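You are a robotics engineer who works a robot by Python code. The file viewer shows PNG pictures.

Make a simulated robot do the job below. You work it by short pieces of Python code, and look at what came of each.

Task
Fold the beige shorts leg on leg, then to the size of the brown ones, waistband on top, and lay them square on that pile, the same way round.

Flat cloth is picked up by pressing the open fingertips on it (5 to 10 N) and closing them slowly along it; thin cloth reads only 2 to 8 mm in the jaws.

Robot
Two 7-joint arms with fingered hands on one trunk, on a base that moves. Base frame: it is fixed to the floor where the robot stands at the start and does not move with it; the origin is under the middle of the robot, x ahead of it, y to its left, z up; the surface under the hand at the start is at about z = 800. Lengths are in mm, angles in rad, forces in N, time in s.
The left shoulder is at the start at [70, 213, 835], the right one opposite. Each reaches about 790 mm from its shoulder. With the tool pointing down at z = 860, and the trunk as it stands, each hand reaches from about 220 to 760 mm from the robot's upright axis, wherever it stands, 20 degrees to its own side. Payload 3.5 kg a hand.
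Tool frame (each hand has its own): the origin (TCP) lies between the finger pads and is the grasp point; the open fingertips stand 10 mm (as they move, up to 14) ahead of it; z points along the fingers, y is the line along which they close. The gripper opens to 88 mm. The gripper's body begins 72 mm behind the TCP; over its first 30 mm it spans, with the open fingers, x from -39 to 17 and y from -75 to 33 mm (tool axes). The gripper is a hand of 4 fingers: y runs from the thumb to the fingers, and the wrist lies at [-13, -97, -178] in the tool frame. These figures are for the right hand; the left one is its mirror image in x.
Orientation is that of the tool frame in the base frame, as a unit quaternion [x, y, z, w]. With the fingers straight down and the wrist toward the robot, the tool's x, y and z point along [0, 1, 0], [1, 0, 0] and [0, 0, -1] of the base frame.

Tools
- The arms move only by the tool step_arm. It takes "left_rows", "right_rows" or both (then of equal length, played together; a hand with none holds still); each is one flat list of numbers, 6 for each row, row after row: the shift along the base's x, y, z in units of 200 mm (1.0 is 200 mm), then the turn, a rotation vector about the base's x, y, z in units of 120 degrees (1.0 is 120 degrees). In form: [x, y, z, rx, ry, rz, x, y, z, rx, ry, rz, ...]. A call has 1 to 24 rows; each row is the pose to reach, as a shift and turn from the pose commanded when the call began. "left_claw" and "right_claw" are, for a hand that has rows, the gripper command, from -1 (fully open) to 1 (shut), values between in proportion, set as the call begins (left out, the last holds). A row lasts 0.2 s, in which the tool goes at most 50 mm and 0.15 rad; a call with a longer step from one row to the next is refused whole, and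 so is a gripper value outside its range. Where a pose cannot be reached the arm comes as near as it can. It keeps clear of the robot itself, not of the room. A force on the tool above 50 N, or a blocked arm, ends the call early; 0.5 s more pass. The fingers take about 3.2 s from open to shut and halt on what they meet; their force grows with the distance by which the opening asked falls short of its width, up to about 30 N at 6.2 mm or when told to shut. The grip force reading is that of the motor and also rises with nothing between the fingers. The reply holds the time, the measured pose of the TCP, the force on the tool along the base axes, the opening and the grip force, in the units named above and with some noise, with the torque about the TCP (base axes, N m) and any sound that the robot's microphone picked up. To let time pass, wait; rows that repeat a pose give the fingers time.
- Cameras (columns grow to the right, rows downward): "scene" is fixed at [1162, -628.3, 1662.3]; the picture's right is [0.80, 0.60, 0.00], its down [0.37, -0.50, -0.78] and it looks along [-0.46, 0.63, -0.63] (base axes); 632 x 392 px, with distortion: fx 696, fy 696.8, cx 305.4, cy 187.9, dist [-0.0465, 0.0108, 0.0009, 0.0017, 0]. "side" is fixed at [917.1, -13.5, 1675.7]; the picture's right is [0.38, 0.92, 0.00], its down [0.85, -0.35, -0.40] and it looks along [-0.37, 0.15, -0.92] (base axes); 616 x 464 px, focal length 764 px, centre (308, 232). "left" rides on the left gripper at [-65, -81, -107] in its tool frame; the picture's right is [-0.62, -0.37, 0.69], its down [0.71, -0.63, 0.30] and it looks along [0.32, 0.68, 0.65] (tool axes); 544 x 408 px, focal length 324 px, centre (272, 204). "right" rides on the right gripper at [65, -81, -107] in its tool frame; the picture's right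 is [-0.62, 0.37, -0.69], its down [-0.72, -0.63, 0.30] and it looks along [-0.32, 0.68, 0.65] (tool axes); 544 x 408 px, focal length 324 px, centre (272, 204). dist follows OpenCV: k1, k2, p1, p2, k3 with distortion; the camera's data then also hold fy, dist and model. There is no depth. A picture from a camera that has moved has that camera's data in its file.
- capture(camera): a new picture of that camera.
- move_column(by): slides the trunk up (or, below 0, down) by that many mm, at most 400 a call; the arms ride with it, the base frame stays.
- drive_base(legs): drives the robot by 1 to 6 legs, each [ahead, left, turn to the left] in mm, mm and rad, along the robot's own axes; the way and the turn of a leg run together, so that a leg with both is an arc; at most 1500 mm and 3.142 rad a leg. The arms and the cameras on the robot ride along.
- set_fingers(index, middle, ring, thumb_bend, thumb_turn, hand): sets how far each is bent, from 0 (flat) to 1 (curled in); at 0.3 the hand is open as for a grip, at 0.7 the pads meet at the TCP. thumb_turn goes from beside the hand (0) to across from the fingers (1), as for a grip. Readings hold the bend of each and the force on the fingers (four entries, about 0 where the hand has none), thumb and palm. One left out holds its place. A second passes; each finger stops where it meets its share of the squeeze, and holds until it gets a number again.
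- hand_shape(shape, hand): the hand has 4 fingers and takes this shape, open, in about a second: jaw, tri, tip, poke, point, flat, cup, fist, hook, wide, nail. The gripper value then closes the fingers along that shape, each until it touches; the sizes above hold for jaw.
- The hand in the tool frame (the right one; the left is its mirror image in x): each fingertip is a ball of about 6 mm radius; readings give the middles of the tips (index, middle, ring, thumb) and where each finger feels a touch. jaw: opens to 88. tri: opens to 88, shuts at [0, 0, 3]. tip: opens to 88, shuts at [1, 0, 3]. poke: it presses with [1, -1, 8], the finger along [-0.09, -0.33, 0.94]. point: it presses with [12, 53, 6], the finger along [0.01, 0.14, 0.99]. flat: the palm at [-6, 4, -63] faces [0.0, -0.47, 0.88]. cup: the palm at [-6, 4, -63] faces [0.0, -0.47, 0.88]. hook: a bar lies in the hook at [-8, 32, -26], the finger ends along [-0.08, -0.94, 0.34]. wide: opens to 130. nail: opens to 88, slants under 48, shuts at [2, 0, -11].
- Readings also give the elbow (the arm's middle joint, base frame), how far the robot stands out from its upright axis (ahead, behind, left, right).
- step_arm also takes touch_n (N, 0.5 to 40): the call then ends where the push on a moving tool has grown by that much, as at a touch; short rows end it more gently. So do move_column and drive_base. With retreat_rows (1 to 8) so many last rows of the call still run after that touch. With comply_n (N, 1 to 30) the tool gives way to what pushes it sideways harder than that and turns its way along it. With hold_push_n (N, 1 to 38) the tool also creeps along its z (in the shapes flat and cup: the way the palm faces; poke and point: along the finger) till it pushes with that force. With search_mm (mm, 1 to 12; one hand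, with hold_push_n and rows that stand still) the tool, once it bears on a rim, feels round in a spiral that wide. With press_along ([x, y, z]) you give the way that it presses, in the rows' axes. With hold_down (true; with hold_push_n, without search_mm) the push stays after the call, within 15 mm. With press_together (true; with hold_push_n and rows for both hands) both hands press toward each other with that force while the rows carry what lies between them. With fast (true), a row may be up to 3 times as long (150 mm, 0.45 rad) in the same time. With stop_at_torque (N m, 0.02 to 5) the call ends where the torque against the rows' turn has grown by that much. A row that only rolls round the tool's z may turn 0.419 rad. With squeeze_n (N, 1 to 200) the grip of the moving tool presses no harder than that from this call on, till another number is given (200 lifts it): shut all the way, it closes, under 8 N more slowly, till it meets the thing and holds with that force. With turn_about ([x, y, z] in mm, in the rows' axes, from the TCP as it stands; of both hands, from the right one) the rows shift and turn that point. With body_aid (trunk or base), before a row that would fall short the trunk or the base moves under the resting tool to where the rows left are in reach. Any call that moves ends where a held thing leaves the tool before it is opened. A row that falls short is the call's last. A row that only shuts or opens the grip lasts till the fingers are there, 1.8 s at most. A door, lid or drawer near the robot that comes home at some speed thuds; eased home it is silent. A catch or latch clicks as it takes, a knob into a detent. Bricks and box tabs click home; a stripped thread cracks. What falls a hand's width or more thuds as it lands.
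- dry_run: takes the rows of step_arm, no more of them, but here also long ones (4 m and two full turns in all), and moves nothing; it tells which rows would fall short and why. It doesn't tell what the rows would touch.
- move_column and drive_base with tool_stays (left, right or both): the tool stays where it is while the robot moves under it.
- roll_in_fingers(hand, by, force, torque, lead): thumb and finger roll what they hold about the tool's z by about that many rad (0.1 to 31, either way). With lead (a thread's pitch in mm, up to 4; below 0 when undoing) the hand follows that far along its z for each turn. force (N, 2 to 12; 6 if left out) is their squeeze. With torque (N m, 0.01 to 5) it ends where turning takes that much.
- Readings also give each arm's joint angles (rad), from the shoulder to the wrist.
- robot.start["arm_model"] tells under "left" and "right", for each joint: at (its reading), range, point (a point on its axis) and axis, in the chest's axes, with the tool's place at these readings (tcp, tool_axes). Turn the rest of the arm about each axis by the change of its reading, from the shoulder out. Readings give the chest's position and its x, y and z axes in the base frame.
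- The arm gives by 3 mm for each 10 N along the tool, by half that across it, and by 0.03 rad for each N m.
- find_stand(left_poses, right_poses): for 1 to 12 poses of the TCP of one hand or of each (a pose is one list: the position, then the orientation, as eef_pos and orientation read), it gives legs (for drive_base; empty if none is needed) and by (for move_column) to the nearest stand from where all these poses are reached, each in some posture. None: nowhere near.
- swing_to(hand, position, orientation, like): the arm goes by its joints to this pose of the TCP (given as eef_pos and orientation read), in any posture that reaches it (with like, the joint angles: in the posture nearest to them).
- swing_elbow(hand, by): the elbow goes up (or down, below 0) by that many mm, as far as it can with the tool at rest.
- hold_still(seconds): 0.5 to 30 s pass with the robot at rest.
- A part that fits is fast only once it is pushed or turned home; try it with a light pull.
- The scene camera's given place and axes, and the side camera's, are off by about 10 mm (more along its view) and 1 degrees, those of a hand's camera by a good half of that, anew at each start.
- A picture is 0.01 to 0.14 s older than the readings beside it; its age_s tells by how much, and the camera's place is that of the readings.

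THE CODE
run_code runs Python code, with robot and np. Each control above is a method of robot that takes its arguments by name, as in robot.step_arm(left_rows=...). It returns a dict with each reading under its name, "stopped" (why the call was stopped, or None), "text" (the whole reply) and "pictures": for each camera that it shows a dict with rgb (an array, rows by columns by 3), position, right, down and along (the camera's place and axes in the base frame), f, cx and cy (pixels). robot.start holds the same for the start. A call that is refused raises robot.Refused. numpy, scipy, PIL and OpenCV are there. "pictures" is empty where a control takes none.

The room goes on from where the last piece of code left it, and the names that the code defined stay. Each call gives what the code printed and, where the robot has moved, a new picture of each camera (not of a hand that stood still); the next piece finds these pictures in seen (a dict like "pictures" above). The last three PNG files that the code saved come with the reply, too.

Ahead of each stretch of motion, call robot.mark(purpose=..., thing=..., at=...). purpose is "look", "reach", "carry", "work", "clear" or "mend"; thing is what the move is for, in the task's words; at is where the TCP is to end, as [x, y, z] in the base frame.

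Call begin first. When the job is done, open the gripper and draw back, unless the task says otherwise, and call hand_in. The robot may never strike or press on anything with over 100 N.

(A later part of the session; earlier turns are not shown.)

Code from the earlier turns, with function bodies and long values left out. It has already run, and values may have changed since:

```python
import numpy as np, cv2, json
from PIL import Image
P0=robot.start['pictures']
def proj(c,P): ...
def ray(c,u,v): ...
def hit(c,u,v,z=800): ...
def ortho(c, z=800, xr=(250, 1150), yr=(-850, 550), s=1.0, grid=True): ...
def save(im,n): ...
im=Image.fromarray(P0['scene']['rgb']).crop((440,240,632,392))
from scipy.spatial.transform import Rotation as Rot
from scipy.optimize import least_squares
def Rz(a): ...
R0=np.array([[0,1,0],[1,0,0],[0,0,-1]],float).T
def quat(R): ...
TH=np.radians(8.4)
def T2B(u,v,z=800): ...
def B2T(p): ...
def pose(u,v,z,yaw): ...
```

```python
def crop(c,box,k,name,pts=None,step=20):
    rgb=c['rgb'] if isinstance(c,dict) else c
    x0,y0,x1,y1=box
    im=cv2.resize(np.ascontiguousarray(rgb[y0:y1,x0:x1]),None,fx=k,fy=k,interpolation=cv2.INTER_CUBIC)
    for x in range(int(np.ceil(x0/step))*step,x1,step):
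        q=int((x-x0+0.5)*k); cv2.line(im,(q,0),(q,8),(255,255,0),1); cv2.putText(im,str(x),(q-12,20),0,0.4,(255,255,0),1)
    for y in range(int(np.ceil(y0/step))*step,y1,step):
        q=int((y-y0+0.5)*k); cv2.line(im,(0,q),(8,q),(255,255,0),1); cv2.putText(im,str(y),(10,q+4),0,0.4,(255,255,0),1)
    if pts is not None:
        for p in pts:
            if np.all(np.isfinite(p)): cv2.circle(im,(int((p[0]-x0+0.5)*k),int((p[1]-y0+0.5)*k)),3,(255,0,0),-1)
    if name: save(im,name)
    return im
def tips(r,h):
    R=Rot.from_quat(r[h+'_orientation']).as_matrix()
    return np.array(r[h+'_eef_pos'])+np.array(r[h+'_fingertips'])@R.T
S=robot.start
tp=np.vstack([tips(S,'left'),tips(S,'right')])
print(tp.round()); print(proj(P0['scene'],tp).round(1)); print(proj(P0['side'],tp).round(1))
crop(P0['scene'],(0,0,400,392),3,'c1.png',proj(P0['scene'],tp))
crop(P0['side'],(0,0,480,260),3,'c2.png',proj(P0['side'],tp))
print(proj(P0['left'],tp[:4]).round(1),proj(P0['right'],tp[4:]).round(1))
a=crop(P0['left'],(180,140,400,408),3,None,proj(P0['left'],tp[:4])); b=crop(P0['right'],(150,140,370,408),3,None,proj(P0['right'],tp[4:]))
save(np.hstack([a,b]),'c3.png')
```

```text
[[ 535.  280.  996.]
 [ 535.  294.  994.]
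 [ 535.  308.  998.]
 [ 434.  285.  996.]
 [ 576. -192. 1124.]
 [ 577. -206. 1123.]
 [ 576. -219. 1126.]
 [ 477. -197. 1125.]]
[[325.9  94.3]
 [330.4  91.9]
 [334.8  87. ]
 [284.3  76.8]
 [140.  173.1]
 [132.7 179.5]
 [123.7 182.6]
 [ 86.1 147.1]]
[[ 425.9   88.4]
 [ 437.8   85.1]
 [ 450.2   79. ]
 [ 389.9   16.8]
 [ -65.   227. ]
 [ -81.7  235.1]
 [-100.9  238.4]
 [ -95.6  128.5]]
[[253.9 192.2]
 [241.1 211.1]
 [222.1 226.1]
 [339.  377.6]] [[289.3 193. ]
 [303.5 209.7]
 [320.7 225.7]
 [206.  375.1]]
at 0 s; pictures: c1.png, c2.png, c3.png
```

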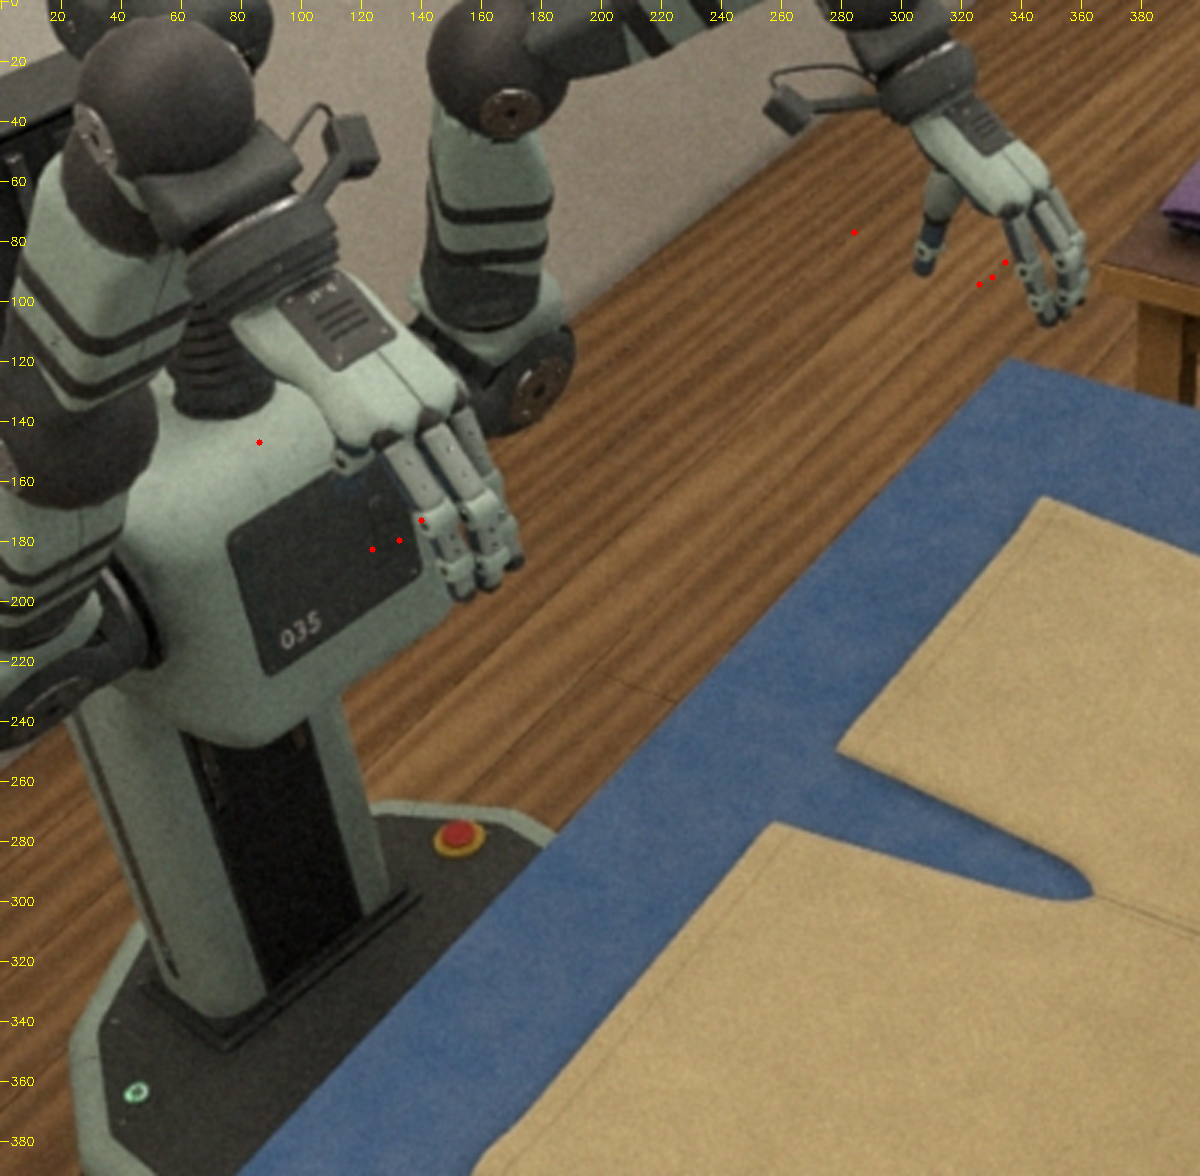

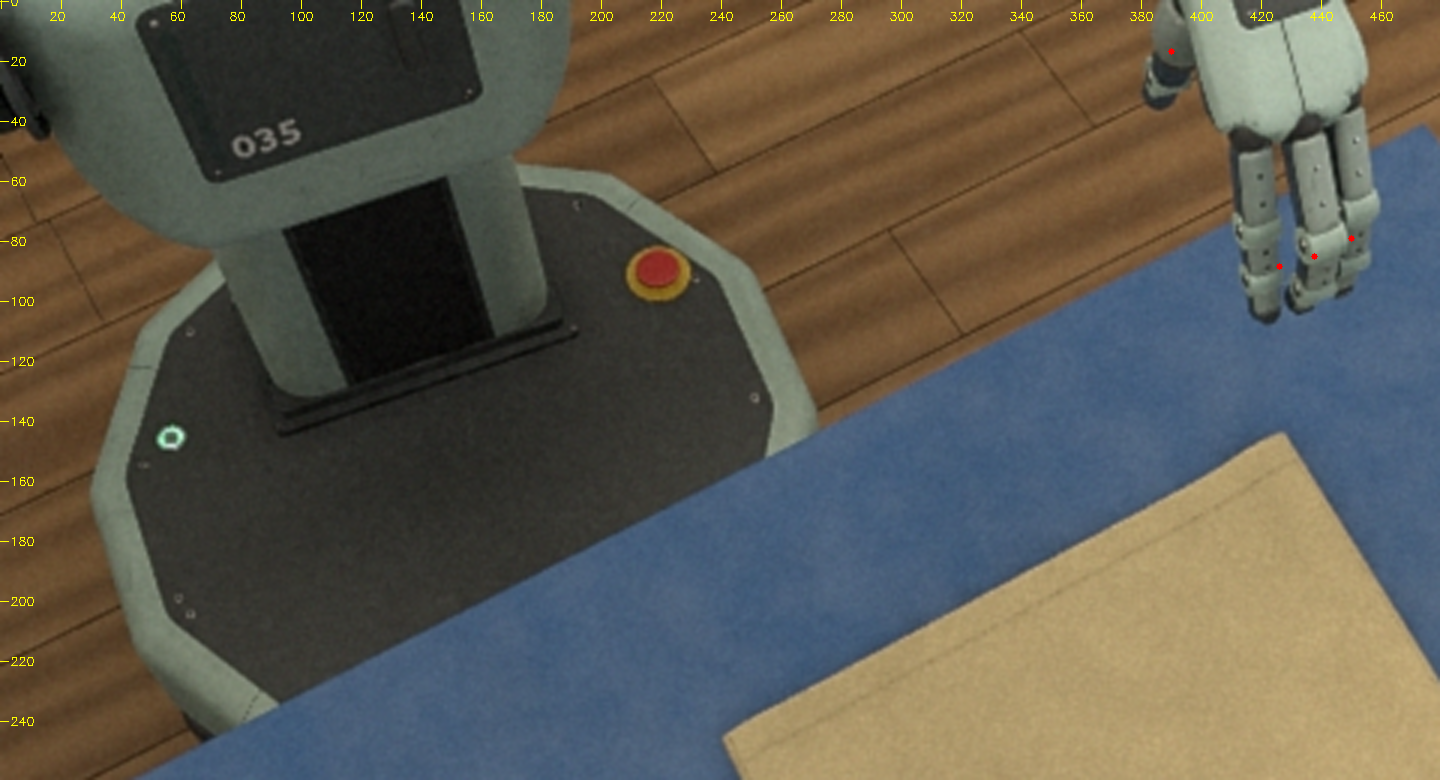

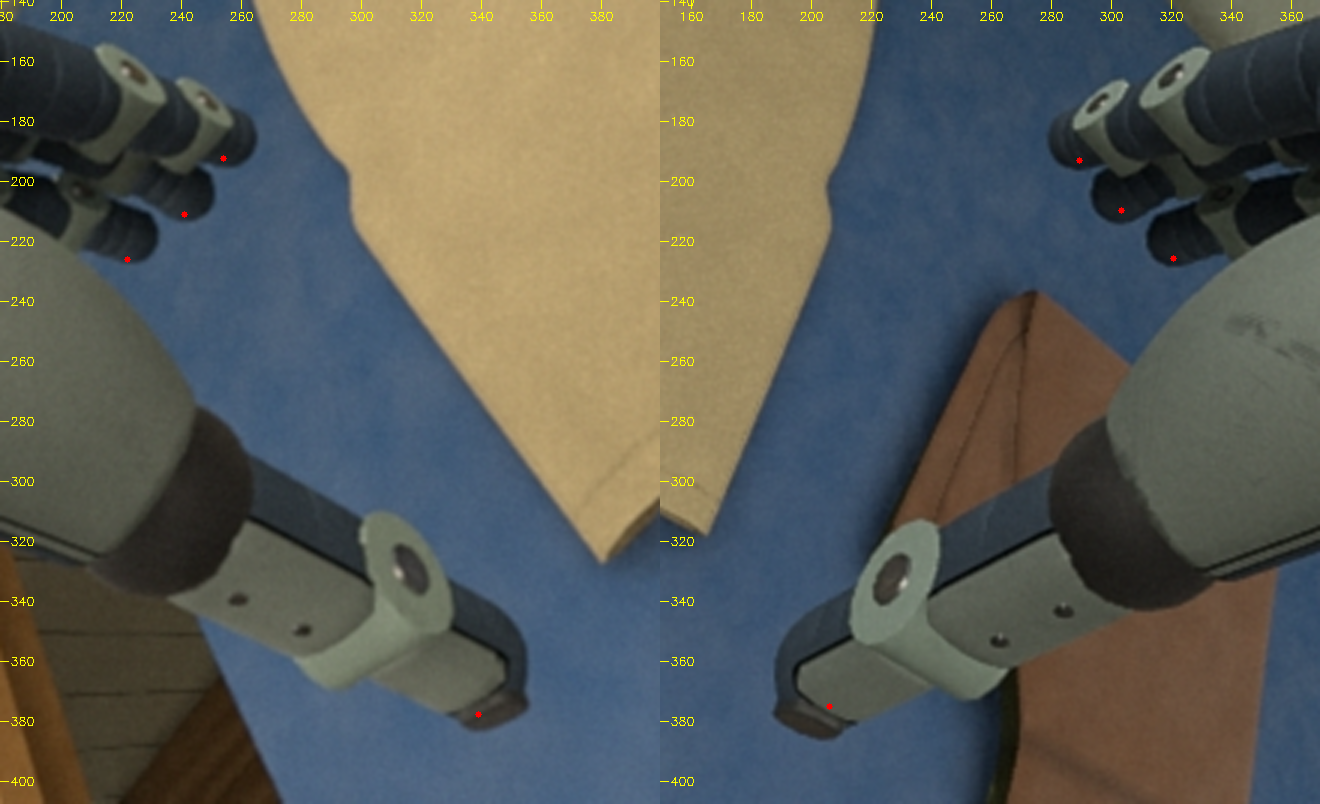

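```python
def corr(c,x):
    # x: rotvec in camera axes (3), shift in camera axes (3)
    M=np.stack([c['right'],c['down'],c['along']],1)
    U,_,Vt=np.linalg.svd(M); M=U@Vt
    M2=M@Rot.from_rotvec(x[:3]).as_matrix()
    d=dict(c); d['right'],d['down'],d['along']=M2[:,0],M2[:,1],M2[:,2]; d['position']=np.array(c['position'])+M@x[3:6]
    return d
names=['scene','side','left','right']
known=[] # (cam name, cam dict, 3D, uv, sigma, hand)
for i,uv in enumerate([(349,105),(354.5,103),(358.5,98.5),(307.5,88),(169.5,185),(162,191.5),(153.5,196),(115.5,157)]): known.append(('scene',P0['scene'],tp[i],uv,1.5,'left' if i<4 else 'right'))
for i,uv in enumerate([(421,102.5),(433,99.5),(446,94),(386,31.5)]): known.append(('side',P0['side'],tp[i],uv,1.5,'left'))
for i,uv in enumerate([(256,185.5),(242,203.5),(223,218),(341,365)]): known.append(('left',P0['left'],tp[i],uv,2.5 if i<3 else 6,None))
for i,uv in enumerate([(288,187),(303,205),(321,220),(203,368)]): known.append(('right',P0['right'],tp[4+i],uv,2.5 if i<3 else 6,None))
pts={ # name:(z above the table or None, obs)
'hemLo':(5,{'side':(427,143.7),'scene':(347.5,165),'left':(381,327)}),
'hemLi':(4,{'side':(240.7,245.3),'scene':(278.3,249)}),
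'hemRi':(4,{'side':(192,271.8),'scene':(257.5,273.3)}),
'hemRo':(5,{'right':(165.5,317.7)}),
'crotch':(4,{'side':(293,388.5),'scene':(363.5,297.5),'right':(38,65.5)}),
'wmid':(4,{'scene':(498,348),'right':(133,4)}),
'notchL':(4,{'side':(495.5,271),'scene':(428.5,201),'left':(295.5,197.5)}),
'tabFL':(0,{'side':(474,41),'scene':(335.5,118.5)}),
'wL':(None,{'scene':(568.5,275.7),'left':(244,78)}),
'estop':(None,{'scene':(152,277),'side':(218.5,89)}),
'led':(None,{'scene':(45,363),'side':(56.5,145)}),
'scrBL':(None,{'scene':(90,221),'side':(72,57)}),
'scrBR':(None,{'scene':(138,190),'side':(155.5,30)}),
'scrTL':(None,{'scene':(78,180),'side':(51,7)}),
'colR':(None,{'scene':(74,349),'side':(93,143)}),
'colL':(None,{'scene':(139,298),'side':(191,110)}),
}
pn=list(pts)
def unpack(x):
    cx={n:x[6*i:6*i+6] for i,n in enumerate(names)}; off={'left':x[24:27],'right':x[27:30]}; zt=x[30]
    return cx,off,zt,x[31:].reshape(-1,3)
def res(x):
    cx,off,zt,X=unpack(x); r=[]
    for n in names:
        s=1 if n in('scene','side') else 0.6
        r+=list(cx[n][:3]/(np.radians(1)*s*0.8))+list(cx[n][3:]/(np.array([7,7,14])*(1 if s==1 else 0.5)))
    r+=list(off['left']/2.5)+list(off['right']/2.5)+[(zt-800)/8]
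    for n,c,P,uv,s,h in known:
        r+=list((proj(corr(c,cx[n]),P+(off[h] if h else 0))-uv)/s)
    for i,k in enumerate(pn):
        dz,ob=pts[k]
        if dz is not None: r.append((X[i,2]-zt-dz)/1.5)
        for n,uv in ob.items():
            c=corr(P0[n],cx[n])
            if n in off: c['position']=c['position']+off[n]
            r+=list((proj(c,X[i])-uv)/0.8)
    return np.nan_to_num(np.array(r),nan=100)
X0=[]
for k in pn:
    n,uv=list(pts[k][1].items())[0]; X0.append(hit(P0[n],*uv,800 if k not in('estop','led','colR','colL') else 250))
x0=np.r_[np.zeros(30),800,np.ravel(X0)]
sol=least_squares(res,x0,x_scale='jac')
CX,OFF,ZT,X=unpack(sol.x)
print(sol.cost,ZT,OFF)
for n in names: print(n,np.degrees(CX[n][:3]).round(2),CX[n][3:].round(1))
for k,p in zip(pn,X): print(k,p.round(),B2T(p).round())
cov=np.linalg.inv(sol.jac.T@sol.jac); print(np.sqrt(np.diag(cov))[30:40].round(1))
```

```text
13.469280901302897 798.8461374665825 {'left': array([ 1.30676394, -2.03212208, -1.47296153]), 'right': array([0.44966239, 2.12023878, 0.19934172])}
scene [ 0.52 -1.69  0.39] [-6.6 -6.5 -6.7]
side [ 0.18  0.28 -0.21] [-1.6 -8.1 -6.7]
left [-0.23  0.07 -0.09] [-0.7  3.3 -3.5]
right [ 0.09 -0.26  0.1 ] [ 1.   3.  -1.1]
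hemLo [495. 336. 805.] [538. 260. 805.]
hemLi [537.  56. 803.] [540. -23. 803.]
hemRi [547. -13. 802.] [540. -92. 802.]
hemRo [ 590. -292.  804.] [ 541. -375.  804.]
crotch [729.  49. 803.] [728. -58. 803.]
wmid [955.  85. 803.] [957. -56. 803.]
notchL [689. 336. 802.] [730. 232. 802.]
tabFL [364. 475. 799.] [430. 417. 799.]
wL [987. 287. 813.] [1018.  140.  813.]
estop [-69. 184. 257.] [-41. 193. 257.]
led [ -69. -187.  251.] [ -95. -175.  251.]
scrBL [133. -66. 748.] [121. -85. 748.]
scrBR [130.  64. 745.] [138.  45. 745.]
scrTL [127. -65. 852.] [117. -83. 852.]
colR [ -44. -113.  250.] [ -61. -105.  250.]
colL [-44. 111. 250.] [-27. 116. 250.]
[2.9 2.6 3.  3.  2.6 2.5 3.1 2.7 2.5 3.1]
at 0 s; pictures: none, as the robot has not moved
```

```python
def cal(n,c):
    return corr(c,CX[n])
TH=np.radians(8.5)
for u in [850,900,950,1000,1050,1100,1150,1200,1300]:
    r=robot.find_stand(left_poses=[pose(u,100,812,0)],right_poses=[pose(u,-200,812,0)]); print(u,r['legs'],r['by'])
for v in [-900,-700,-500,300,500]:
    r=robot.find_stand(left_poses=[pose(1000,v+150,812,0)],right_poses=[pose(1000,v-150,812,0)]); print('v',v,r['legs'],r['by'])
```

```text
850 [[300.0, 0.0, 0.0]] 200.0
900 [[300.0, 0.0, 0.0]] 200.0
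950 [[375.0, 0.0, 0.0]] 200.0
1000 [[450.0, 0.0, 0.0]] 200.0
1050 [[450.0, 0.0, 0.0]] 200.0
1100 [[450.0, 0.0, 0.0], [0.0, 0.0, 0.262]] 200.0
1150 None None
1200 None None
1300 None None
v -900 [[450.0, -525.0, 0.0]] 200.0
v -700 [[525.0, -450.0, 0.0], [0.0, 0.0, 0.262]] 200.0
v -500 [[450.0, -300.0, 0.0]] 200.0
v 300 [[375.0, 75.0, 0.0], [0.0, 0.0, 0.262]] 200.0
v 500 None None
at 0 s; pictures: scene, side
```

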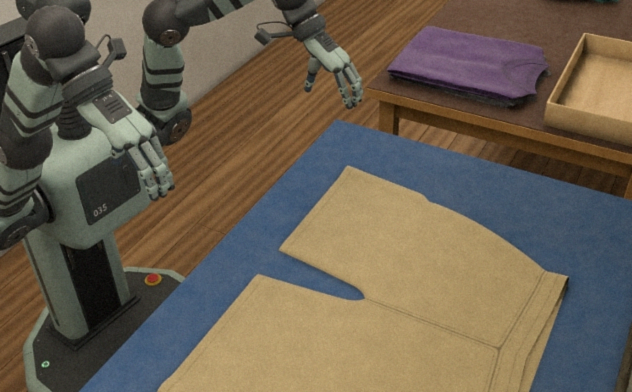

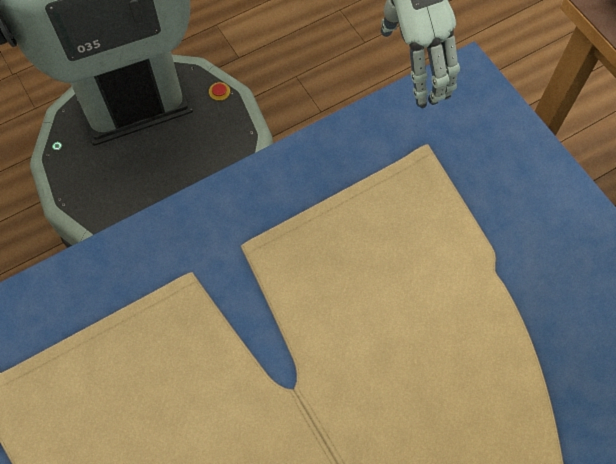

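```python
AM=robot.start['arm_model']
def rodr(a,t):
    K=np.array([[0,-a[2],a[1]],[a[2],0,-a[0]],[-a[1],a[0],0]]); return np.eye(3)+np.sin(t)*K+(1-np.cos(t))*K@K
MD={h:dict(at=np.array(AM[h]['at']),rng=np.array(AM[h]['range']),pt=np.array(AM[h]['point']),ax=np.array([np.array(a)/np.linalg.norm(a) for a in AM[h]['axis']]),tcp=np.array(AM[h]['tcp']),R=Rot.from_matrix(np.array(AM[h]['tool_axes']).T).as_matrix()) for h in('left','right')}
def fk(h,q):
    m=MD[h]; R=np.eye(3); t=np.zeros(3); P=[];A=[]
    for i in range(7):
        P.append(R@m['pt'][i]+t); A.append(R@m['ax'][i])
        Ri=rodr(m['ax'][i],q[i]-m['at'][i]); t=t+R@(m['pt'][i]-Ri@m['pt'][i]); R=R@Ri
    return R@m['tcp']+t,R@m['R'],np.array(P),np.array(A)
def ik(h,p,R,q0,it=60,qref=None,mar=0.08):
    m=MD[h]; q=np.array(q0,float); lo=m['rng'][:,0]+mar; hi=m['rng'][:,1]-mar; mid=(lo+hi)/2; hw=(hi-lo)/2
    for k in range(it):
        pp,RR,P,A=fk(h,q)
        e=np.r_[(p-pp)/300,Rot.from_matrix(R@RR.T).as_rotvec()]
        J=np.vstack([np.cross(A,pp-P).T/300,A.T])
        s=(q-mid)/hw
        W=1/(1+20*s**8); 
        Jp=(W[:,None]*J.T)@np.linalg.inv((J*W)@J.T+1e-3*np.eye(6))
        g=-0.3*s**3 if qref is None else 0.3*(qref-q)
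        if k>it-10: g=g*0
        dq=Jp@e+(np.eye(7)-Jp@J)@g
        n=np.abs(dq).max(); 
        if n>0.3: dq*=0.3/n
        q=np.clip(q+dq,lo,hi)
    pp,RR,P,A=fk(h,q)
    return q,np.linalg.norm(p-pp),np.linalg.norm(Rot.from_matrix(R@RR.T).as_rotvec())
for h in('left','right'):
    p,R,P,A=fk(h,np.zeros(7)); print(h,p.round(),R.round(2),P.round(),A.round(2),sep='\n')
```

```text
left
[  40.  200. -789.]
[[-0.   0.8 -0.6]
 [ 1.   0.   0. ]
 [ 0.  -0.6 -0.8]]
[[  68.  145.    0.]
 [  68.  213.    0.]
 [  68.  213.  -88.]
 [  40.  213. -295.]
 [  69.  213. -516.]
 [  69.  213. -588.]
 [  70.  213. -644.]]
[[ 0. -1. -0.]
 [ 1. -0.  0.]
 [-0. -0.  1.]
 [-0.  1.  0.]
 [ 1.  0.  0.]
 [ 0. -1. -0.]
 [-0. -0.  1.]]
right
[  40. -200. -789.]
[[-0.   0.8 -0.6]
 [ 1.   0.   0. ]
 [ 0.  -0.6 -0.8]]
[[  68. -146.    0.]
 [  68. -213.    0.]
 [  68. -213.  -88.]
 [  40. -213. -295.]
 [  69. -213. -516.]
 [  69. -213. -589.]
 [  69. -213. -644.]]
[[ 0. -1. -0.]
 [-1. -0. -0.]
 [ 0.  0. -1.]
 [ 0.  1.  0.]
 [-1.  0. -0.]
 [-0. -1. -0.]
 [ 0.  0. -1.]]
at 0 s; pictures: none, as the robot has not moved
```

```python
import time, itertools
def balls(h,q):
    p,R,P,A=fk(h,q); sx=1 if h=='right' else -1
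    L=[]
    for t in np.linspace(0.35,1,4): L.append([*(P[1]+(P[3]-P[1])*t),52])
    for t in np.linspace(0.25,1,4): L.append([*(P[3]+(P[4]-P[3])*t),48])
    L.append([*P[5],50]); L.append([*P[6],48])
    for loc,r in [((-10*sx,-35,-95),45),((-10*sx,0,-60),40),((-9*sx,5,-20),28),((65*sx,-88,-112),30)]: L.append([*(p+R@np.array(loc)),r])
    return np.array(L)
def boxd(B,lo,hi):
    d=np.maximum(np.maximum(lo-B[:,:3],B[:,:3]-hi),0); return np.linalg.norm(d,axis=1)-B[:,3]
def body_clear(B):
    return min(boxd(B[2:],np.array([-60,-130,-140]),np.array([135,130,90])).min(),boxd(B[1:],np.array([-60,-80,90]),np.array([110,80,330])).min(),boxd(B,np.array([-180,-110,-800]),np.array([-50,110,500])).min())
def arm_clear(B1,B2):
    return (np.linalg.norm(B1[:,None,:3]-B2[None,:,:3],axis=2)-B1[:,None,3]-B2[None,:,3]).min()
def toChest(st,p,R):
    u,v,th,zc=st; Q=Rz(-th); return Q@(np.array(p,float)-[u,v,zc]),Q@R
def Rx(a): return Rot.from_rotvec([a,0,0]).as_matrix()
def Ry(a): return Rot.from_rotvec([0,a,0]).as_matrix()
D=np.radians
rng=np.random.default_rng(0)
def margin(h,q):
    m=MD[h]; return np.minimum(q-m['rng'][:,0],m['rng'][:,1]-q).min()
def table_clear(st,B):
    u,v,th,zc=st; W=B[:,:3]@Rz(th).T+[u,v,zc]
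    Bw=np.c_[W,B[:,3]][[0,1,2,3,4,5,6,7,8,9,13]]
    return boxd(Bw,np.array([432,-960,700]),np.array([1130,417,810])).min()
SEEDS=[np.array(s,float) for s in [(0.9,0.5,0,1.3,0,-1.0,0),(0.5,0.9,-0.8,1.6,0,-0.8,0),(0.5,0.9,0.8,1.6,0,-0.8,0),(1.4,1.0,-1.2,1.2,-0.6,-0.5,0.5),(1.4,1.0,1.2,1.2,0.6,-0.5,-0.5),(-0.2,0.6,0,1.8,0,-1,0)]]
def solutions(h,st,p,R,seeds=SEEDS):
    pc,Rc=toChest(st,p,R); out=[]
    for s in seeds:
        q,e,er=ik(h,pc,Rc,s,it=35)
        if e<2 and er<0.02:
            B=balls(h,q); out.append((q,B,body_clear(B),table_clear(st,B)))
    return out
t0=time.time()
for h in('left','right'):
  for o in solutions(h,(300,0,0,1100),(800,200 if h=='left' else -200,810),R0): print(h,o[0].round(2),round(o[2]),round(o[3]),fk(h,o[0])[2][3].round())
print(time.time()-t0)
```

```text
left [ 2.09  0.59  0.59  2.04  0.61  0.5  -0.33] 179 82 [300. 363. 107.]
left [ 2.16  0.49  0.46  2.04  0.49  0.47 -0.27] 165 82 [304. 339. 128.]
left [ 1.98  0.71  0.79  2.03  0.75  0.53 -0.41] 194 82 [294. 389.  77.]
left [ 2.14  0.52  0.5   2.04  0.53  0.48 -0.29] 170 82 [302. 347. 121.]
left [ 1.97  0.71  0.81  2.03  0.76  0.54 -0.41] 195 82 [293. 390.  75.]
right [ 2.09  0.59  0.59  2.04  0.61  0.5  -0.33] 179 82 [ 300. -363.  107.]
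right [ 2.16  0.49  0.46  2.04  0.49  0.47 -0.27] 165 82 [ 304. -340.  127.]
right [ 1.98  0.71  0.79  2.03  0.75  0.53 -0.41] 195 82 [ 294. -389.   77.]
right [ 2.14  0.52  0.5   2.04  0.53  0.48 -0.29] 170 82 [ 302. -348.  121.]
right [ 1.97  0.71  0.81  2.03  0.76  0.54 -0.41] 195 82 [ 293. -390.   75.]
0.09422612190246582
at 0 s; pictures: none, as the robot has not moved
```

```python
SEEDS=[np.array(s,float) for s in [(2.0,0.3,0.3,1.8,0.3,0.3,0),(1.6,0.9,0.9,1.8,0.7,0.3,-0.4),(2.0,-0.1,-0.5,1.5,-0.5,0,0.5)]]
def best_pair(st,pl,Rl,pr,Rr):
    SL=solutions('left',st,pl,Rl)
    if not SL: return None
    SR=solutions('right',st,pr,Rr)
    if not SR: return None
    best=None
    for a in SL:
        for b in SR:
            c=min(a[2],b[2],a[3],b[3],arm_clear(a[1],b[1])); m=min(margin('left',a[0]),margin('right',b[0]))
            sc=min(c,m*250)
            if best is None or sc>best[0]: best=(sc,c,m,a[0],b[0])
    return best
Hs=np.array([570,-350,808]);He=np.array([570,232,815]);Ws=np.array([990,-232,808]);We=np.array([990,116,815])
t0=time.time()
def scan(pl,Rl,pr,Rr,us,vs,ths,zs):
    out=[]
    for st in itertools.product(us,vs,ths,zs):
        s=(st[0],st[1],D(st[2]),st[3])
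        # quick reach test
        ok=True
        for h,p,R in(('left',pl,Rl),('right',pr,Rr)):
            pc,Rc=toChest(s,p,R); w=pc+Rc@np.array([0,-97,-178.])
            if np.linalg.norm(w-[68,213 if h=='left' else -213,0])>600: ok=False
        if not ok: continue
        b=best_pair(s,pl,Rl,pr,Rr)
        if b: out.append((round(b[0]),st,round(b[1]),round(b[2],2)))
    out.sort(reverse=True); return out
RL=Rz(D(-90))@R0; RR=Rz(D(90))@R0
o1=scan(Ws,RL,Hs,RR,[280,360],range(-600,100,100),[-60,-45,-30,-15,0],[1100,1230]); print('Lfar start',o1[:12],time.time()-t0)
o2=scan(We,RL,He,RR,[280,360],range(-300,400,100),[-60,-45,-30,-15,0],[1100,1230]); print('Lfar end',o2[:12],time.time()-t0)
```

```text
Lfar start [(80, (360, 0, -30, 1100), 80, np.float64(0.56)), (80, (360, 0, -45, 1230), 80, np.float64(0.42)), (80, (360, 0, -45, 1100), 80, np.float64(0.49)), (80, (360, 0, -60, 1100), 80, np.float64(0.33)), (80, (360, -100, -30, 1230), 80, np.float64(0.53)), (80, (360, -100, -30, 1100), 80, np.float64(0.32)), (80, (360, -100, -45, 1230), 80, np.float64(0.43)), (80, (360, -100, -45, 1100), 80, np.float64(0.55)), (80, (360, -100, -60, 1100), 80, np.float64(0.37)), (80, (360, -200, -15, 1230), 80, np.float64(0.33)), (80, (360, -200, -30, 1230), 80, np.float64(0.51)), (80, (360, -200, -45, 1230), 80, np.float64(0.43))] 5.948904275894165
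Lfar end [(87, (360, 300, -30, 1230), 87, np.float64(0.47)), (87, (360, 300, -45, 1230), 87, np.float64(0.38)), (83, (360, 200, -30, 1230), 83, np.float64(0.39)), (75, (280, 300, -45, 1100), 87, np.float64(0.3)), (70, (360, 100, -15, 1230), 70, np.float64(0.33)), (64, (280, 200, -30, 1100), 64, np.float64(0.31)), (55, (360, 300, -45, 1100), 55, np.float64(0.44)), (53, (360, 200, -45, 1230), 67, np.float64(0.21)), (46, (360, 300, -30, 1100), 46, np.float64(0.23)), (45, (360, 300, -60, 1230), 86, np.float64(0.18)), (37, (360, 300, -60, 1100), 37, np.float64(0.21)), (34, (360, 100, -30, 1230), 34, np.float64(0.15))] 11.330523252487183
at 0 s; pictures: none, as the robot has not moved
```

```python
t0=time.time()
o3=scan(Hs,RL,Ws,RR,[280,360],range(-600,100,100),[60,45,30,15,0],[1100,1230]); print('Rfar start',o3[:16],time.time()-t0)
o4=scan(He,RL,We,RR,[280,360],range(-400,300,100),[60,45,30,15,0],[1100,1230]); print('Rfar end',o4[:16],time.time()-t0)
d3={o[1]:o[0] for o in o3}; print([(o[1],o[0],d3[o[1]]) for o in o4 if o[1] in d3])
d1={o[1]:o[0] for o in o1}; print([(o[1],o[0],d1[o[1]]) for o in o2 if o[1] in d1])
```

```text
Rfar start [(80, (360, -300, 30, 1230), 80, np.float64(0.35)), (80, (360, -400, 45, 1230), 80, np.float64(0.35)), (80, (360, -400, 30, 1230), 80, np.float64(0.51)), (80, (360, -500, 60, 1100), 80, np.float64(0.34)), (80, (360, -500, 45, 1230), 80, np.float64(0.43)), (80, (360, -500, 45, 1100), 80, np.float64(0.44)), (80, (360, -600, 60, 1100), 80, np.float64(0.37)), (65, (280, -400, 45, 1100), 80, np.float64(0.26)), (63, (360, -600, 60, 1230), 80, np.float64(0.25)), (60, (360, -500, 60, 1230), 80, np.float64(0.24)), (58, (360, -200, 15, 1230), 58, np.float64(0.28)), (58, (360, -600, 45, 1100), 80, np.float64(0.23)), (58, (280, -300, 30, 1100), 58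, np.float64(0.26)), (57, (360, -500, 30, 1100), 80, np.float64(0.23)), (46, (360, -400, 45, 1100), 46, np.float64(0.39)), (44, (360, -300, 45, 1230), 54, np.float64(0.17))] 4.3170082569122314
Rfar end [(87, (360, 200, 30, 1230), 87, np.float64(0.5)), (87, (360, 200, 15, 1230), 87, np.float64(0.37)), (87, (360, 100, 45, 1230), 87, np.float64(0.43)), (87, (360, 100, 45, 1100), 87, np.float64(0.43)), (87, (360, 100, 30, 1230), 87, np.float64(0.48)), (87, (360, 0, 60, 1100), 87, np.float64(0.37)), (87, (360, 0, 45, 1230), 87, np.float64(0.44)), (87, (360, 0, 45, 1100), 87, np.float64(0.51)), (87, (360, 0, 30, 1230), 87, np.float64(0.54)), (87, (360, -100, 45, 1230), 87, np.float64(0.43)), (87, (360, -100, 45, 1100), 87, np.float64(0.51)), (87, (360, -100, 30, 1100), 87, np.float64(0.5)), (87, (360, -200, 45, 1100), 87, np.float64(0.52)), (87, (280, 200, 30, 1100), 87, np.float64(0.48)), (87, (280, 100, 45, 1100), 87, np.float64(0.4)), (87, (280, 100, 30, 1100), 87, np.float64(0.52))] 8.745700359344482
[]
[]
at 0 s; pictures: none, as the robot has not moved
```

```python
def foldpath(n=9,tl=25,tr=35,yl=-90,yr=90,pr=0):
    out=[]
    for s in np.linspace(0,1,n):
        ph=np.pi*s
        H=np.array([570,-58-292*np.cos(ph),808+215*np.sin(ph)**1.3]); W=np.array([985,-58-174*np.cos(ph),808+128*np.sin(ph)**1.3])
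        k=max(0,(s-0.4)/0.6)
        out.append((H,Rx(-D(tl)*k)@Rz(D(yl))@R0,W,Rx(-D(tr)*k)@Ry(-D(pr))@Rz(D(yr))@R0))
    return out
def evalpath(st,path,verbose=False):
    b=best_pair(st,*path[0])
    if b is None: return None
    ql,qr=b[3],b[4]; worst=1e9; 
    for pl,Rl,pr,Rr in path:
        ql,e1,r1=ik('left',*toChest(st,pl,Rl),ql,it=22); qr,e2,r2=ik('right',*toChest(st,pr,Rr),qr,it=22)
        if max(e1,e2)>3 or max(r1,r2)>0.03:
            if verbose: print('fail',pl,pr,e1,e2,r1,r2)
            return None
        BL,BR=balls('left',ql),balls('right',qr)
        cs=[body_clear(BL),body_clear(BR),table_clear(st,BL),table_clear(st,BR),arm_clear(BL,BR),margin('left',ql)*250,margin('right',qr)*250]
        if verbose: print(np.round(cs),ql.round(2),qr.round(2))
        worst=min(worst,min(cs[:2]+cs[4:]),min(cs[2:4])+40)
    return worst
t0=time.time(); out=[]
path=foldpath()
for st in itertools.product([350,385],[-280,-240,-200,-160,-120],[15,22,30,38],[1130,1190,1250]):
    w=evalpath((st[0],st[1],D(st[2]),st[3]),path)
    if w is not None: out.append((round(w),st))
out.sort(reverse=True); print(out[:15],time.time()-t0)
if out:
    st=out[0][1]; evalpath((st[0],st[1],D(st[2]),st[3]),path,True)
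```

```text
[] 10.721707105636597
at 0 s; pictures: none, as the robot has not moved
```

```python
for st in [(385,-200,30,1190),(385,-160,22,1220),(385,-240,38,1160)]:
    print(st); evalpath((st[0],st[1],D(st[2]),st[3]),path,True)
t0=time.time()
for kw in [dict(tl=15,tr=15),dict(tl=15,tr=25,pr=15),dict(tl=0,tr=0,pr=15)]:
    out=[]; path=foldpath(**kw)
    for st in itertools.product([385],[-280,-240,-200,-160,-120,-80],[8,15,22,30,38],[1130,1190,1250]):
        w=evalpath((st[0],st[1],D(st[2]),st[3]),path)
        if w is not None: out.append((round(w),st))
    out.sort(reverse=True); print(kw,out[:8],time.time()-t0)
```

```text
(385, -200, 30, 1190)
[ 16. 197.  80.  80. 142.  24. 217.] [ 0.75 -0.3   1.5   1.66  1.09  0.59 -2.06] [ 1.82  0.62 -0.04  1.32 -0.6  -0.44 -1.4 ]
[-28. 193. 141. 117. 111.  20. 225.] [ 1.08 -0.32  1.5   1.88  1.1   0.43 -1.69] [ 1.95  0.6  -0.07  1.41 -0.57 -0.45 -1.37]
[-30. 181. 217. 162. 120.  59. 225.] [ 1.61 -0.17  1.5   2.19  0.85  0.16 -1.37] [ 2.07  0.53 -0.05  1.47 -0.51 -0.46 -1.3 ]
[ -2. 168. 274. 195. 160.  24. 213.] [ 1.87  0.22  1.51  2.42  0.71 -0.1  -1.36] [ 2.11  0.45  0.06  1.46 -0.41 -0.48 -1.21]
fail [ 570.  -58. 1023.] [985. -58. 936.] 14.94488271346796 3.4693117685644956e-13 0.03643898071913342 1.8693701249445338e-16
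(385, -160, 22, 1220)
[ 13. 188.  80.  80. 150.  27. 216.] [ 0.6  -0.29  1.55  1.52  0.97  0.71 -2.23] [ 1.62  0.54  0.1   1.08 -0.6  -0.55 -1.39]
[-10. 186. 142. 117. 110.  22. 224.] [ 0.9  -0.31  1.52  1.75  1.1   0.59 -1.8 ] [ 1.76  0.52  0.07  1.2  -0.57 -0.54 -1.39]
[-15. 178. 217. 162. 112.  49. 216.] [ 1.44 -0.21  1.48  2.12  0.95  0.34 -1.35] [ 1.9   0.46  0.08  1.31 -0.5  -0.53 -1.34]
[-24. 166. 274. 195. 155.  20. 197.] [ 1.78  0.14  1.48  2.43  0.77  0.13 -1.25] [ 1.96  0.39  0.18  1.32 -0.39 -0.54 -1.27]
fail [ 570.  -58. 1023.] [985. -58. 936.] 62.54787297421552 2.3437142008433856e-13 0.15623325049984735 1.1546785540235545e-16
(385, -240, 38, 1160)
[-14. 201.  80.  80. 133.  20. 209.] [ 0.94 -0.32  1.47  1.79  1.11  0.42 -1.93] [ 1.99  0.68 -0.21  1.49 -0.63 -0.36 -1.37]
[-28. 192. 142. 117. 114.  20. 208.] [ 1.28 -0.32  1.5   1.98  1.03  0.25 -1.64] [ 2.11  0.62 -0.27  1.55 -0.63 -0.38 -1.31]
[-30. 175. 217. 162. 119.  73. 189.] [ 1.78 -0.11  1.51  2.22  0.73 -0.03 -1.42] [ 2.21  0.51 -0.28  1.59 -0.63 -0.39 -1.19]
[ 22. 161. 274. 195. 156.  41. 181.] [ 1.98  0.28  1.51  2.35  0.64 -0.33 -1.48] [ 2.24  0.42 -0.17  1.55 -0.56 -0.42 -1.07]
[ 93. 148. 288. 216. 229.  52. 180.] [ 2.04  0.69  1.38  2.31  0.67 -0.66 -1.82] [ 2.18  0.32  0.05  1.39 -0.32 -0.53 -0.97]
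[166. 139. 258. 210. 289. 109. 147.] [ 2.27  0.79  0.84  2.08  0.52 -0.96 -2.22] [ 2.    0.19  0.28  1.07 -0.02 -0.72 -0.98]
[160. 123. 191. 179. 299. 183.  58.] [ 2.23  0.43 -0.01  1.69 -0.69 -1.17 -1.93] [ 1.58 -0.06  0.22  0.27 -0.01 -1.12 -0.86]
fail [570.         211.77282349 869.67796251] [985.         102.75503866 844.71990326] 1.302446348448666e-13 53.684123113721895 2.6570221968117635e-16 0.011291249680547106
{'tl': 15, 'tr': 15} [] 7.237994432449341
{'tl': 15, 'tr': 25, 'pr': 15} [] 14.553319692611694
{'tl': 0, 'tr': 0, 'pr': 15} [(-22, (385, -280, 38, 1130)), (-30, (385, -240, 38, 1190))] 21.894280433654785
at 0 s; pictures: none, as the robot has not moved
```

```python
def rot_about(C,b,p):
    p=np.array(p,float); q=Rz(b)@(p-[C[0],C[1],0])+[C[0],C[1],0]; return q
def plan1(st,beta,tl=25,tr=35,pr=0,uc=1600,hH=205,hW=122):
    C=(uc,-58); b=D(beta)
    dH=(uc-570)*np.tan(b/2); dW=(uc-985)*np.tan(b/2)
    A=[];B=[]
    for s in np.linspace(0,1,3):
        H=np.array([570,-58-(292+(dH-292)*s),808+hH*s]); W=np.array([985,-58-(174+(dW-174)*s),808+hW*s])
        A.append((H,Rz(D(-90)+b/2*s)@R0,W,Ry(-D(pr))@Rz(D(90)+b/2*s)@R0))
    for s in np.linspace(0,1,4):
        H=np.array([570,-58+(dH+(292-dH)*s),808+hH*(1-s)]); W=np.array([985,-58+(dW+(174-dW)*s),808+hW*(1-s)])
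        B.append((H,Rx(-D(tl)*s)@Rz(D(-90)-b/2*(1-s))@R0,W,Rx(-D(tr)*s)@Ry(-D(pr))@Rz(D(90)-b/2*(1-s))@R0))
    p=rot_about(C,-b,[st[0],st[1],0]); st2=(p[0],p[1],st[2]-b,st[3])
    return A,B,st2
t0=time.time(); out=[]
for u,v,th,z,beta in itertools.product([320,350],[-520,-460,-400,-340],[30,38,46,54],[1120,1190],[14,18,22]):
    st=(u,v,D(th),z); A,B,st2=plan1(st,beta)
    if st2[1]>30: continue
    w1=evalpath(st,A)
    if w1 is None or w1<20: continue
    w2=evalpath(st2,B)
    if w2 is None: continue
    out.append((round(min(w1,w2)),round(w1),round(w2),(u,v,th,z,beta),np.round(st2[:2]).tolist()))
out.sort(reverse=True); print(*out[:15],time.time()-t0,sep='\n')
```

```text
(53, 53, 72, (350, -400, 54, 1120, 18), [305.0, 3.0])
20.79587173461914
at 0 s; pictures: none, as the robot has not moved
```

```python
st=(350,-400,D(54),1120); A,B,st2=plan1(st,18); evalpath(st,A,True); evalpath(st2,B,True)
t0=time.time(); out=[]
for u,v,th,z,beta,tr,pr in itertools.product([360],[-480,-420,-360],[38,46,54],[1120,1180],[14,19],[25],[0,12]):
    st=(u,v,D(th),z); A,B,st2=plan1(st,beta,tr=tr,pr=pr)
    if st2[1]>30: continue
    w1=evalpath(st,A)
    if w1 is None or w1<20: continue
    w2=evalpath(st2,B)
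    if w2 is None: continue
    out.append((round(min(w1,w2)),round(w1),round(w2),(u,v,th,z,beta,tr,pr),np.round(st2[:2]).tolist()))
out.sort(reverse=True); print(*out[:15],time.time()-t0,sep='\n')
```

```text
[ 53. 201.  80.  80. 167.  60. 210.] [ 1.46 -0.16  1.37  1.85  0.85 -0.17 -2.07] [ 2.09  0.68 -0.3   1.41 -0.63 -0.33 -1.09]
[ 54. 187. 183. 141. 165. 110. 195.] [ 1.91  0.04  1.33  2.01  0.58 -0.45 -1.82] [ 2.19  0.59 -0.31  1.36 -0.65 -0.46 -1.  ]
[106. 177. 285. 202. 160. 135. 182.] [ 2.17  0.25  1.35  1.97  0.53 -0.76 -1.73] [ 2.24  0.54 -0.25  1.24 -0.67 -0.63 -0.9 ]
[106. 177. 285. 202. 160. 135. 182.] [ 2.17  0.25  1.34  1.97  0.52 -0.77 -1.73] [ 2.24  0.54 -0.25  1.24 -0.66 -0.63 -0.9 ]
[137. 165. 202. 175. 218. 124. 199.] [ 2.06  0.37  1.08  2.02  0.32 -0.69 -1.89] [ 2.1   0.4  -0.19  1.13 -0.52 -0.69 -0.9 ]
[153. 158. 117. 139. 274. 149. 167.] [ 2.01  0.35  0.66  1.92 -0.1  -0.73 -1.98] [ 1.91  0.27 -0.13  0.92 -0.37 -0.84 -0.89]
[157. 148.  32.  96. 291. 170.  92.] [ 1.81  0.28  0.36  1.65 -0.59 -0.85 -1.9 ] [ 1.58  0.15  0.02  0.4  -0.03 -1.16 -1.06]
(72, 99, 72, (360, -480, 54, 1120, 19, 25, 12), [290.0, -53.0])
(72, 85, 72, (360, -420, 46, 1180, 19, 25, 12), [310.0, 3.0])
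(72, 72, 72, (360, -420, 54, 1180, 19, 25, 12), [310.0, 3.0])
(72, 72, 72, (360, -420, 54, 1180, 19, 25, 0), [310.0, 3.0])
(70, 70, 72, (360, -420, 46, 1120, 19, 25, 12), [310.0, 3.0])
(63, 63, 72, (360, -420, 54, 1120, 14, 25, 12), [309.0, -109.0])
(61, 61, 72, (360, -360, 46, 1180, 14, 25, 12), [324.0, -51.0])
(60, 60, 72, (360, -420, 54, 1120, 19, 25, 12), [310.0, 3.0])
(60, 60, 72, (360, -420, 54, 1120, 19, 25, 0), [310.0, 3.0])
(43, 43, 72, (360, -360, 54, 1180, 14, 25, 12), [324.0, -51.0])
(43, 43, 72, (360, -360, 54, 1180, 14, 25, 0), [324.0, -51.0])
(41, 72, 41, (360, -420, 54, 1180, 14, 25, 12), [309.0, -109.0])
(41, 42, 41, (360, -360, 38, 1120, 14, 25, 12), [324.0, -51.0])
(34, 34, 72, (360, -360, 46, 1120, 14, 25, 12), [324.0, -51.0])
(34, 34, 40, (360, -360, 46, 1120, 14, 25, 0), [324.0, -51.0])
13.198059558868408
at 0 s; pictures: none, as the robot has not moved
```

```python
LOG=[]
def show(r,keys=('t','stopped')):
    global LAST
    LAST=r; LOG.append(r)
    print('t',r['t'],'stopped',r['stopped'])
    for h in('left','right'):
        if h+'_eef_pos' in r:
            print(h,'T',B2T(r[h+'_eef_pos']).round(1),'F',r[h+'_force'],'w',r[h+'_width'],'g',r[h+'_grasp_force'],'q',np.round(r[h+'_joint angles'],2))
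    ax=np.array(r['chest axes']); print('chest T',B2T(r['chest position']).round(1),'head',round(np.degrees(np.arctan2(ax[0][1],ax[0][0])-TH),1),r['robot x, y, heading'])
    ex=[l for l in r['text'].split('\n') if not l.startswith(('left_','right_','t:','chest','robot x','stands','trunk'))]
    if ex: print(ex)
robot.mark(purpose='reach',thing='beige shorts',at=T2B(990,-228,808).tolist())
r=robot.move_column(by=320,tool_stays='both'); show(r)
```

```text
t 1.5 stopped None
left T [521.8 210.3 996.7] F [-0.4, -0.3, 0.0] w 87.5 g 0.2 q [ 2.78 -0.32 -1.07  1.5  -1.29 -0.55  0.45]
right T [ 492.1 -272.9 1124.9] F [0.0, -0.1, 0.2] w 87.8 g 0.0 q [ 2.87 -0.01  0.13  0.86  0.46 -1.34 -0.36]
chest T [ 2.200e+00 -2.000e-01  8.828e+02] head -8.5 [-2.2, 0.7, -0.008]
['left hand out of reach, approached as far as the arm can: row 1']
at 2 s; pictures: scene, side
```

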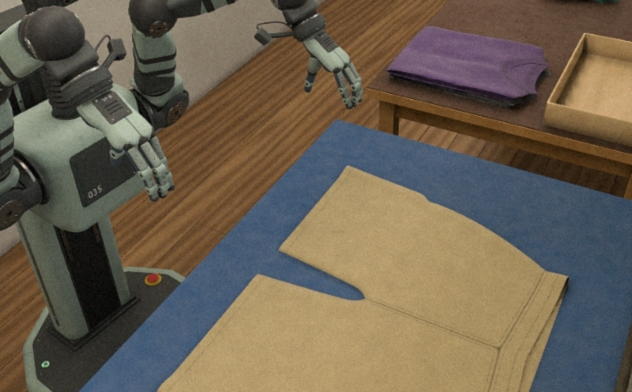

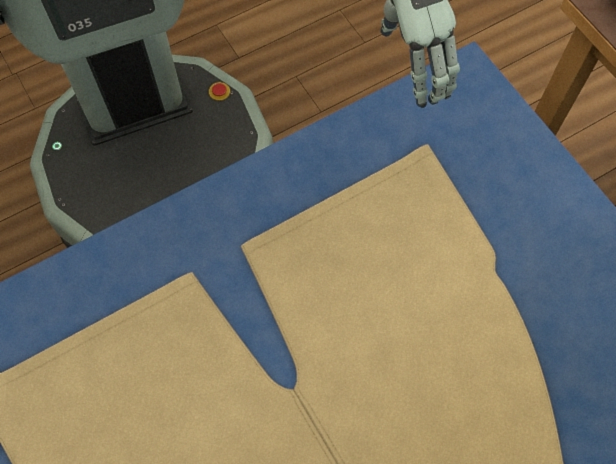

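```python
CAMT={}
for h in('left','right'):
    R=Rot.from_quat(S[h+'_orientation']).as_matrix(); c=P0[h]
    CAMT[h]=(R.T@(c['position']-S[h+'_eef_pos']),R.T@c['right'],R.T@c['down'],R.T@c['along'])
def fakecam(h,p,R):
    a,b,c,d=CAMT[h]; return dict(position=p+R@a,right=R@b,down=R@c,along=R@d,f=324.1,cx=272.,cy=204.)
pile=np.array([[760,-480,830],[760,-760,830],[480,-760,830],[480,-560,830],[560,-480,830]],float)
ims=[]
for p,yaw in [((570,-345,960),-90),((540,-330,1000),-110),((600,-400,1020),-120),((560,-300,1050),-90)]:
    c=fakecam('left',np.array(p,float),Rz(D(yaw))@R0); im=P0['left']['rgb'].copy()
    cv2.polylines(im,[proj(c,pile).astype(np.int32)],True,(255,0,0),2); ims.append(im)
save(np.vstack([np.hstack(ims[:2]),np.hstack(ims[2:])]),'v.png')
```

```text
at 2 s; pictures: v.png
```

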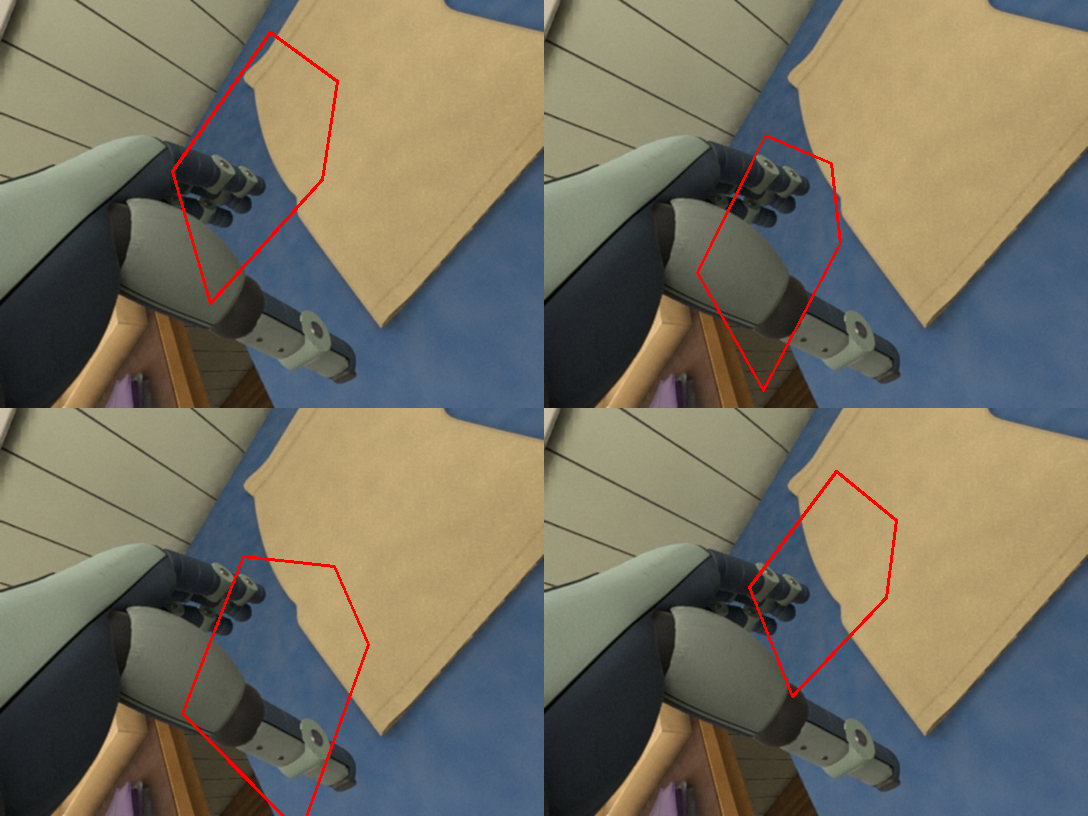

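```python
def stand(r=None):
    r=r or LAST; ax=np.array(r['chest axes']); p=B2T(r['chest position'])
    return (p[0]-2,p[1],np.arctan2(ax[0][1],ax[0][0])-TH,p[2])
def leg_to(u,v,th,st=None):
    st=st or stand(); d=(Rz(-st[2])@np.array([u-st[0],v-st[1],0]))[:2]; w=th-st[2]
    if abs(w)<1e-4: return [float(d[0]),float(d[1]),0.0]
    V=np.array([[np.sin(w),-(1-np.cos(w))],[1-np.cos(w),np.sin(w)]])/w
    a=np.linalg.solve(V,d); return [float(a[0]),float(a[1]),float(w)]
r=robot.move_column(by=270); show(r)
lg=leg_to(355,-440,D(48)); print(lg)
r=robot.drive_base(legs=[lg]); show(r)
```

```text
t 5.1 stopped None
left T [ 521.8  210.2 1266.4] F [-0.6, -0.1, -0.3] w 87.5 g 0.0 q [ 2.78 -0.32 -1.06  1.51 -1.29 -0.55  0.44]
right T [ 492.  -273.5 1395.4] F [0.1, -0.1, -0.2] w 87.8 g 0.1 q [ 2.87 -0.01  0.13  0.87  0.46 -1.34 -0.36]
chest T [ 2.5000e+00 -6.0000e-01  1.1533e+03] head -8.5 [-2.2, 0.7, -0.008]
[192.83974875949835, -555.5856872724642, 0.9861110273767962]
t 10.1 stopped None
left T [ 469.   100.7 1267.2] F [0.0, -0.2, -0.1] w 87.5 g 0.1 q [ 2.91 -0.25 -0.83  1.57 -1.03 -0.67  0.33]
right T [ 856.4 -189.3 1395.3] F [0.0, 0.0, -0.1] w 87.8 g 0.1 q [ 2.87 -0.01  0.13  0.87  0.46 -1.34 -0.36]
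chest T [ 359.6 -448.8 1153. ] head 48.2 [422.3, -393.1, 0.991]
['cut short: leg 1']
at 10 s; pictures: scene, right, left, side
```

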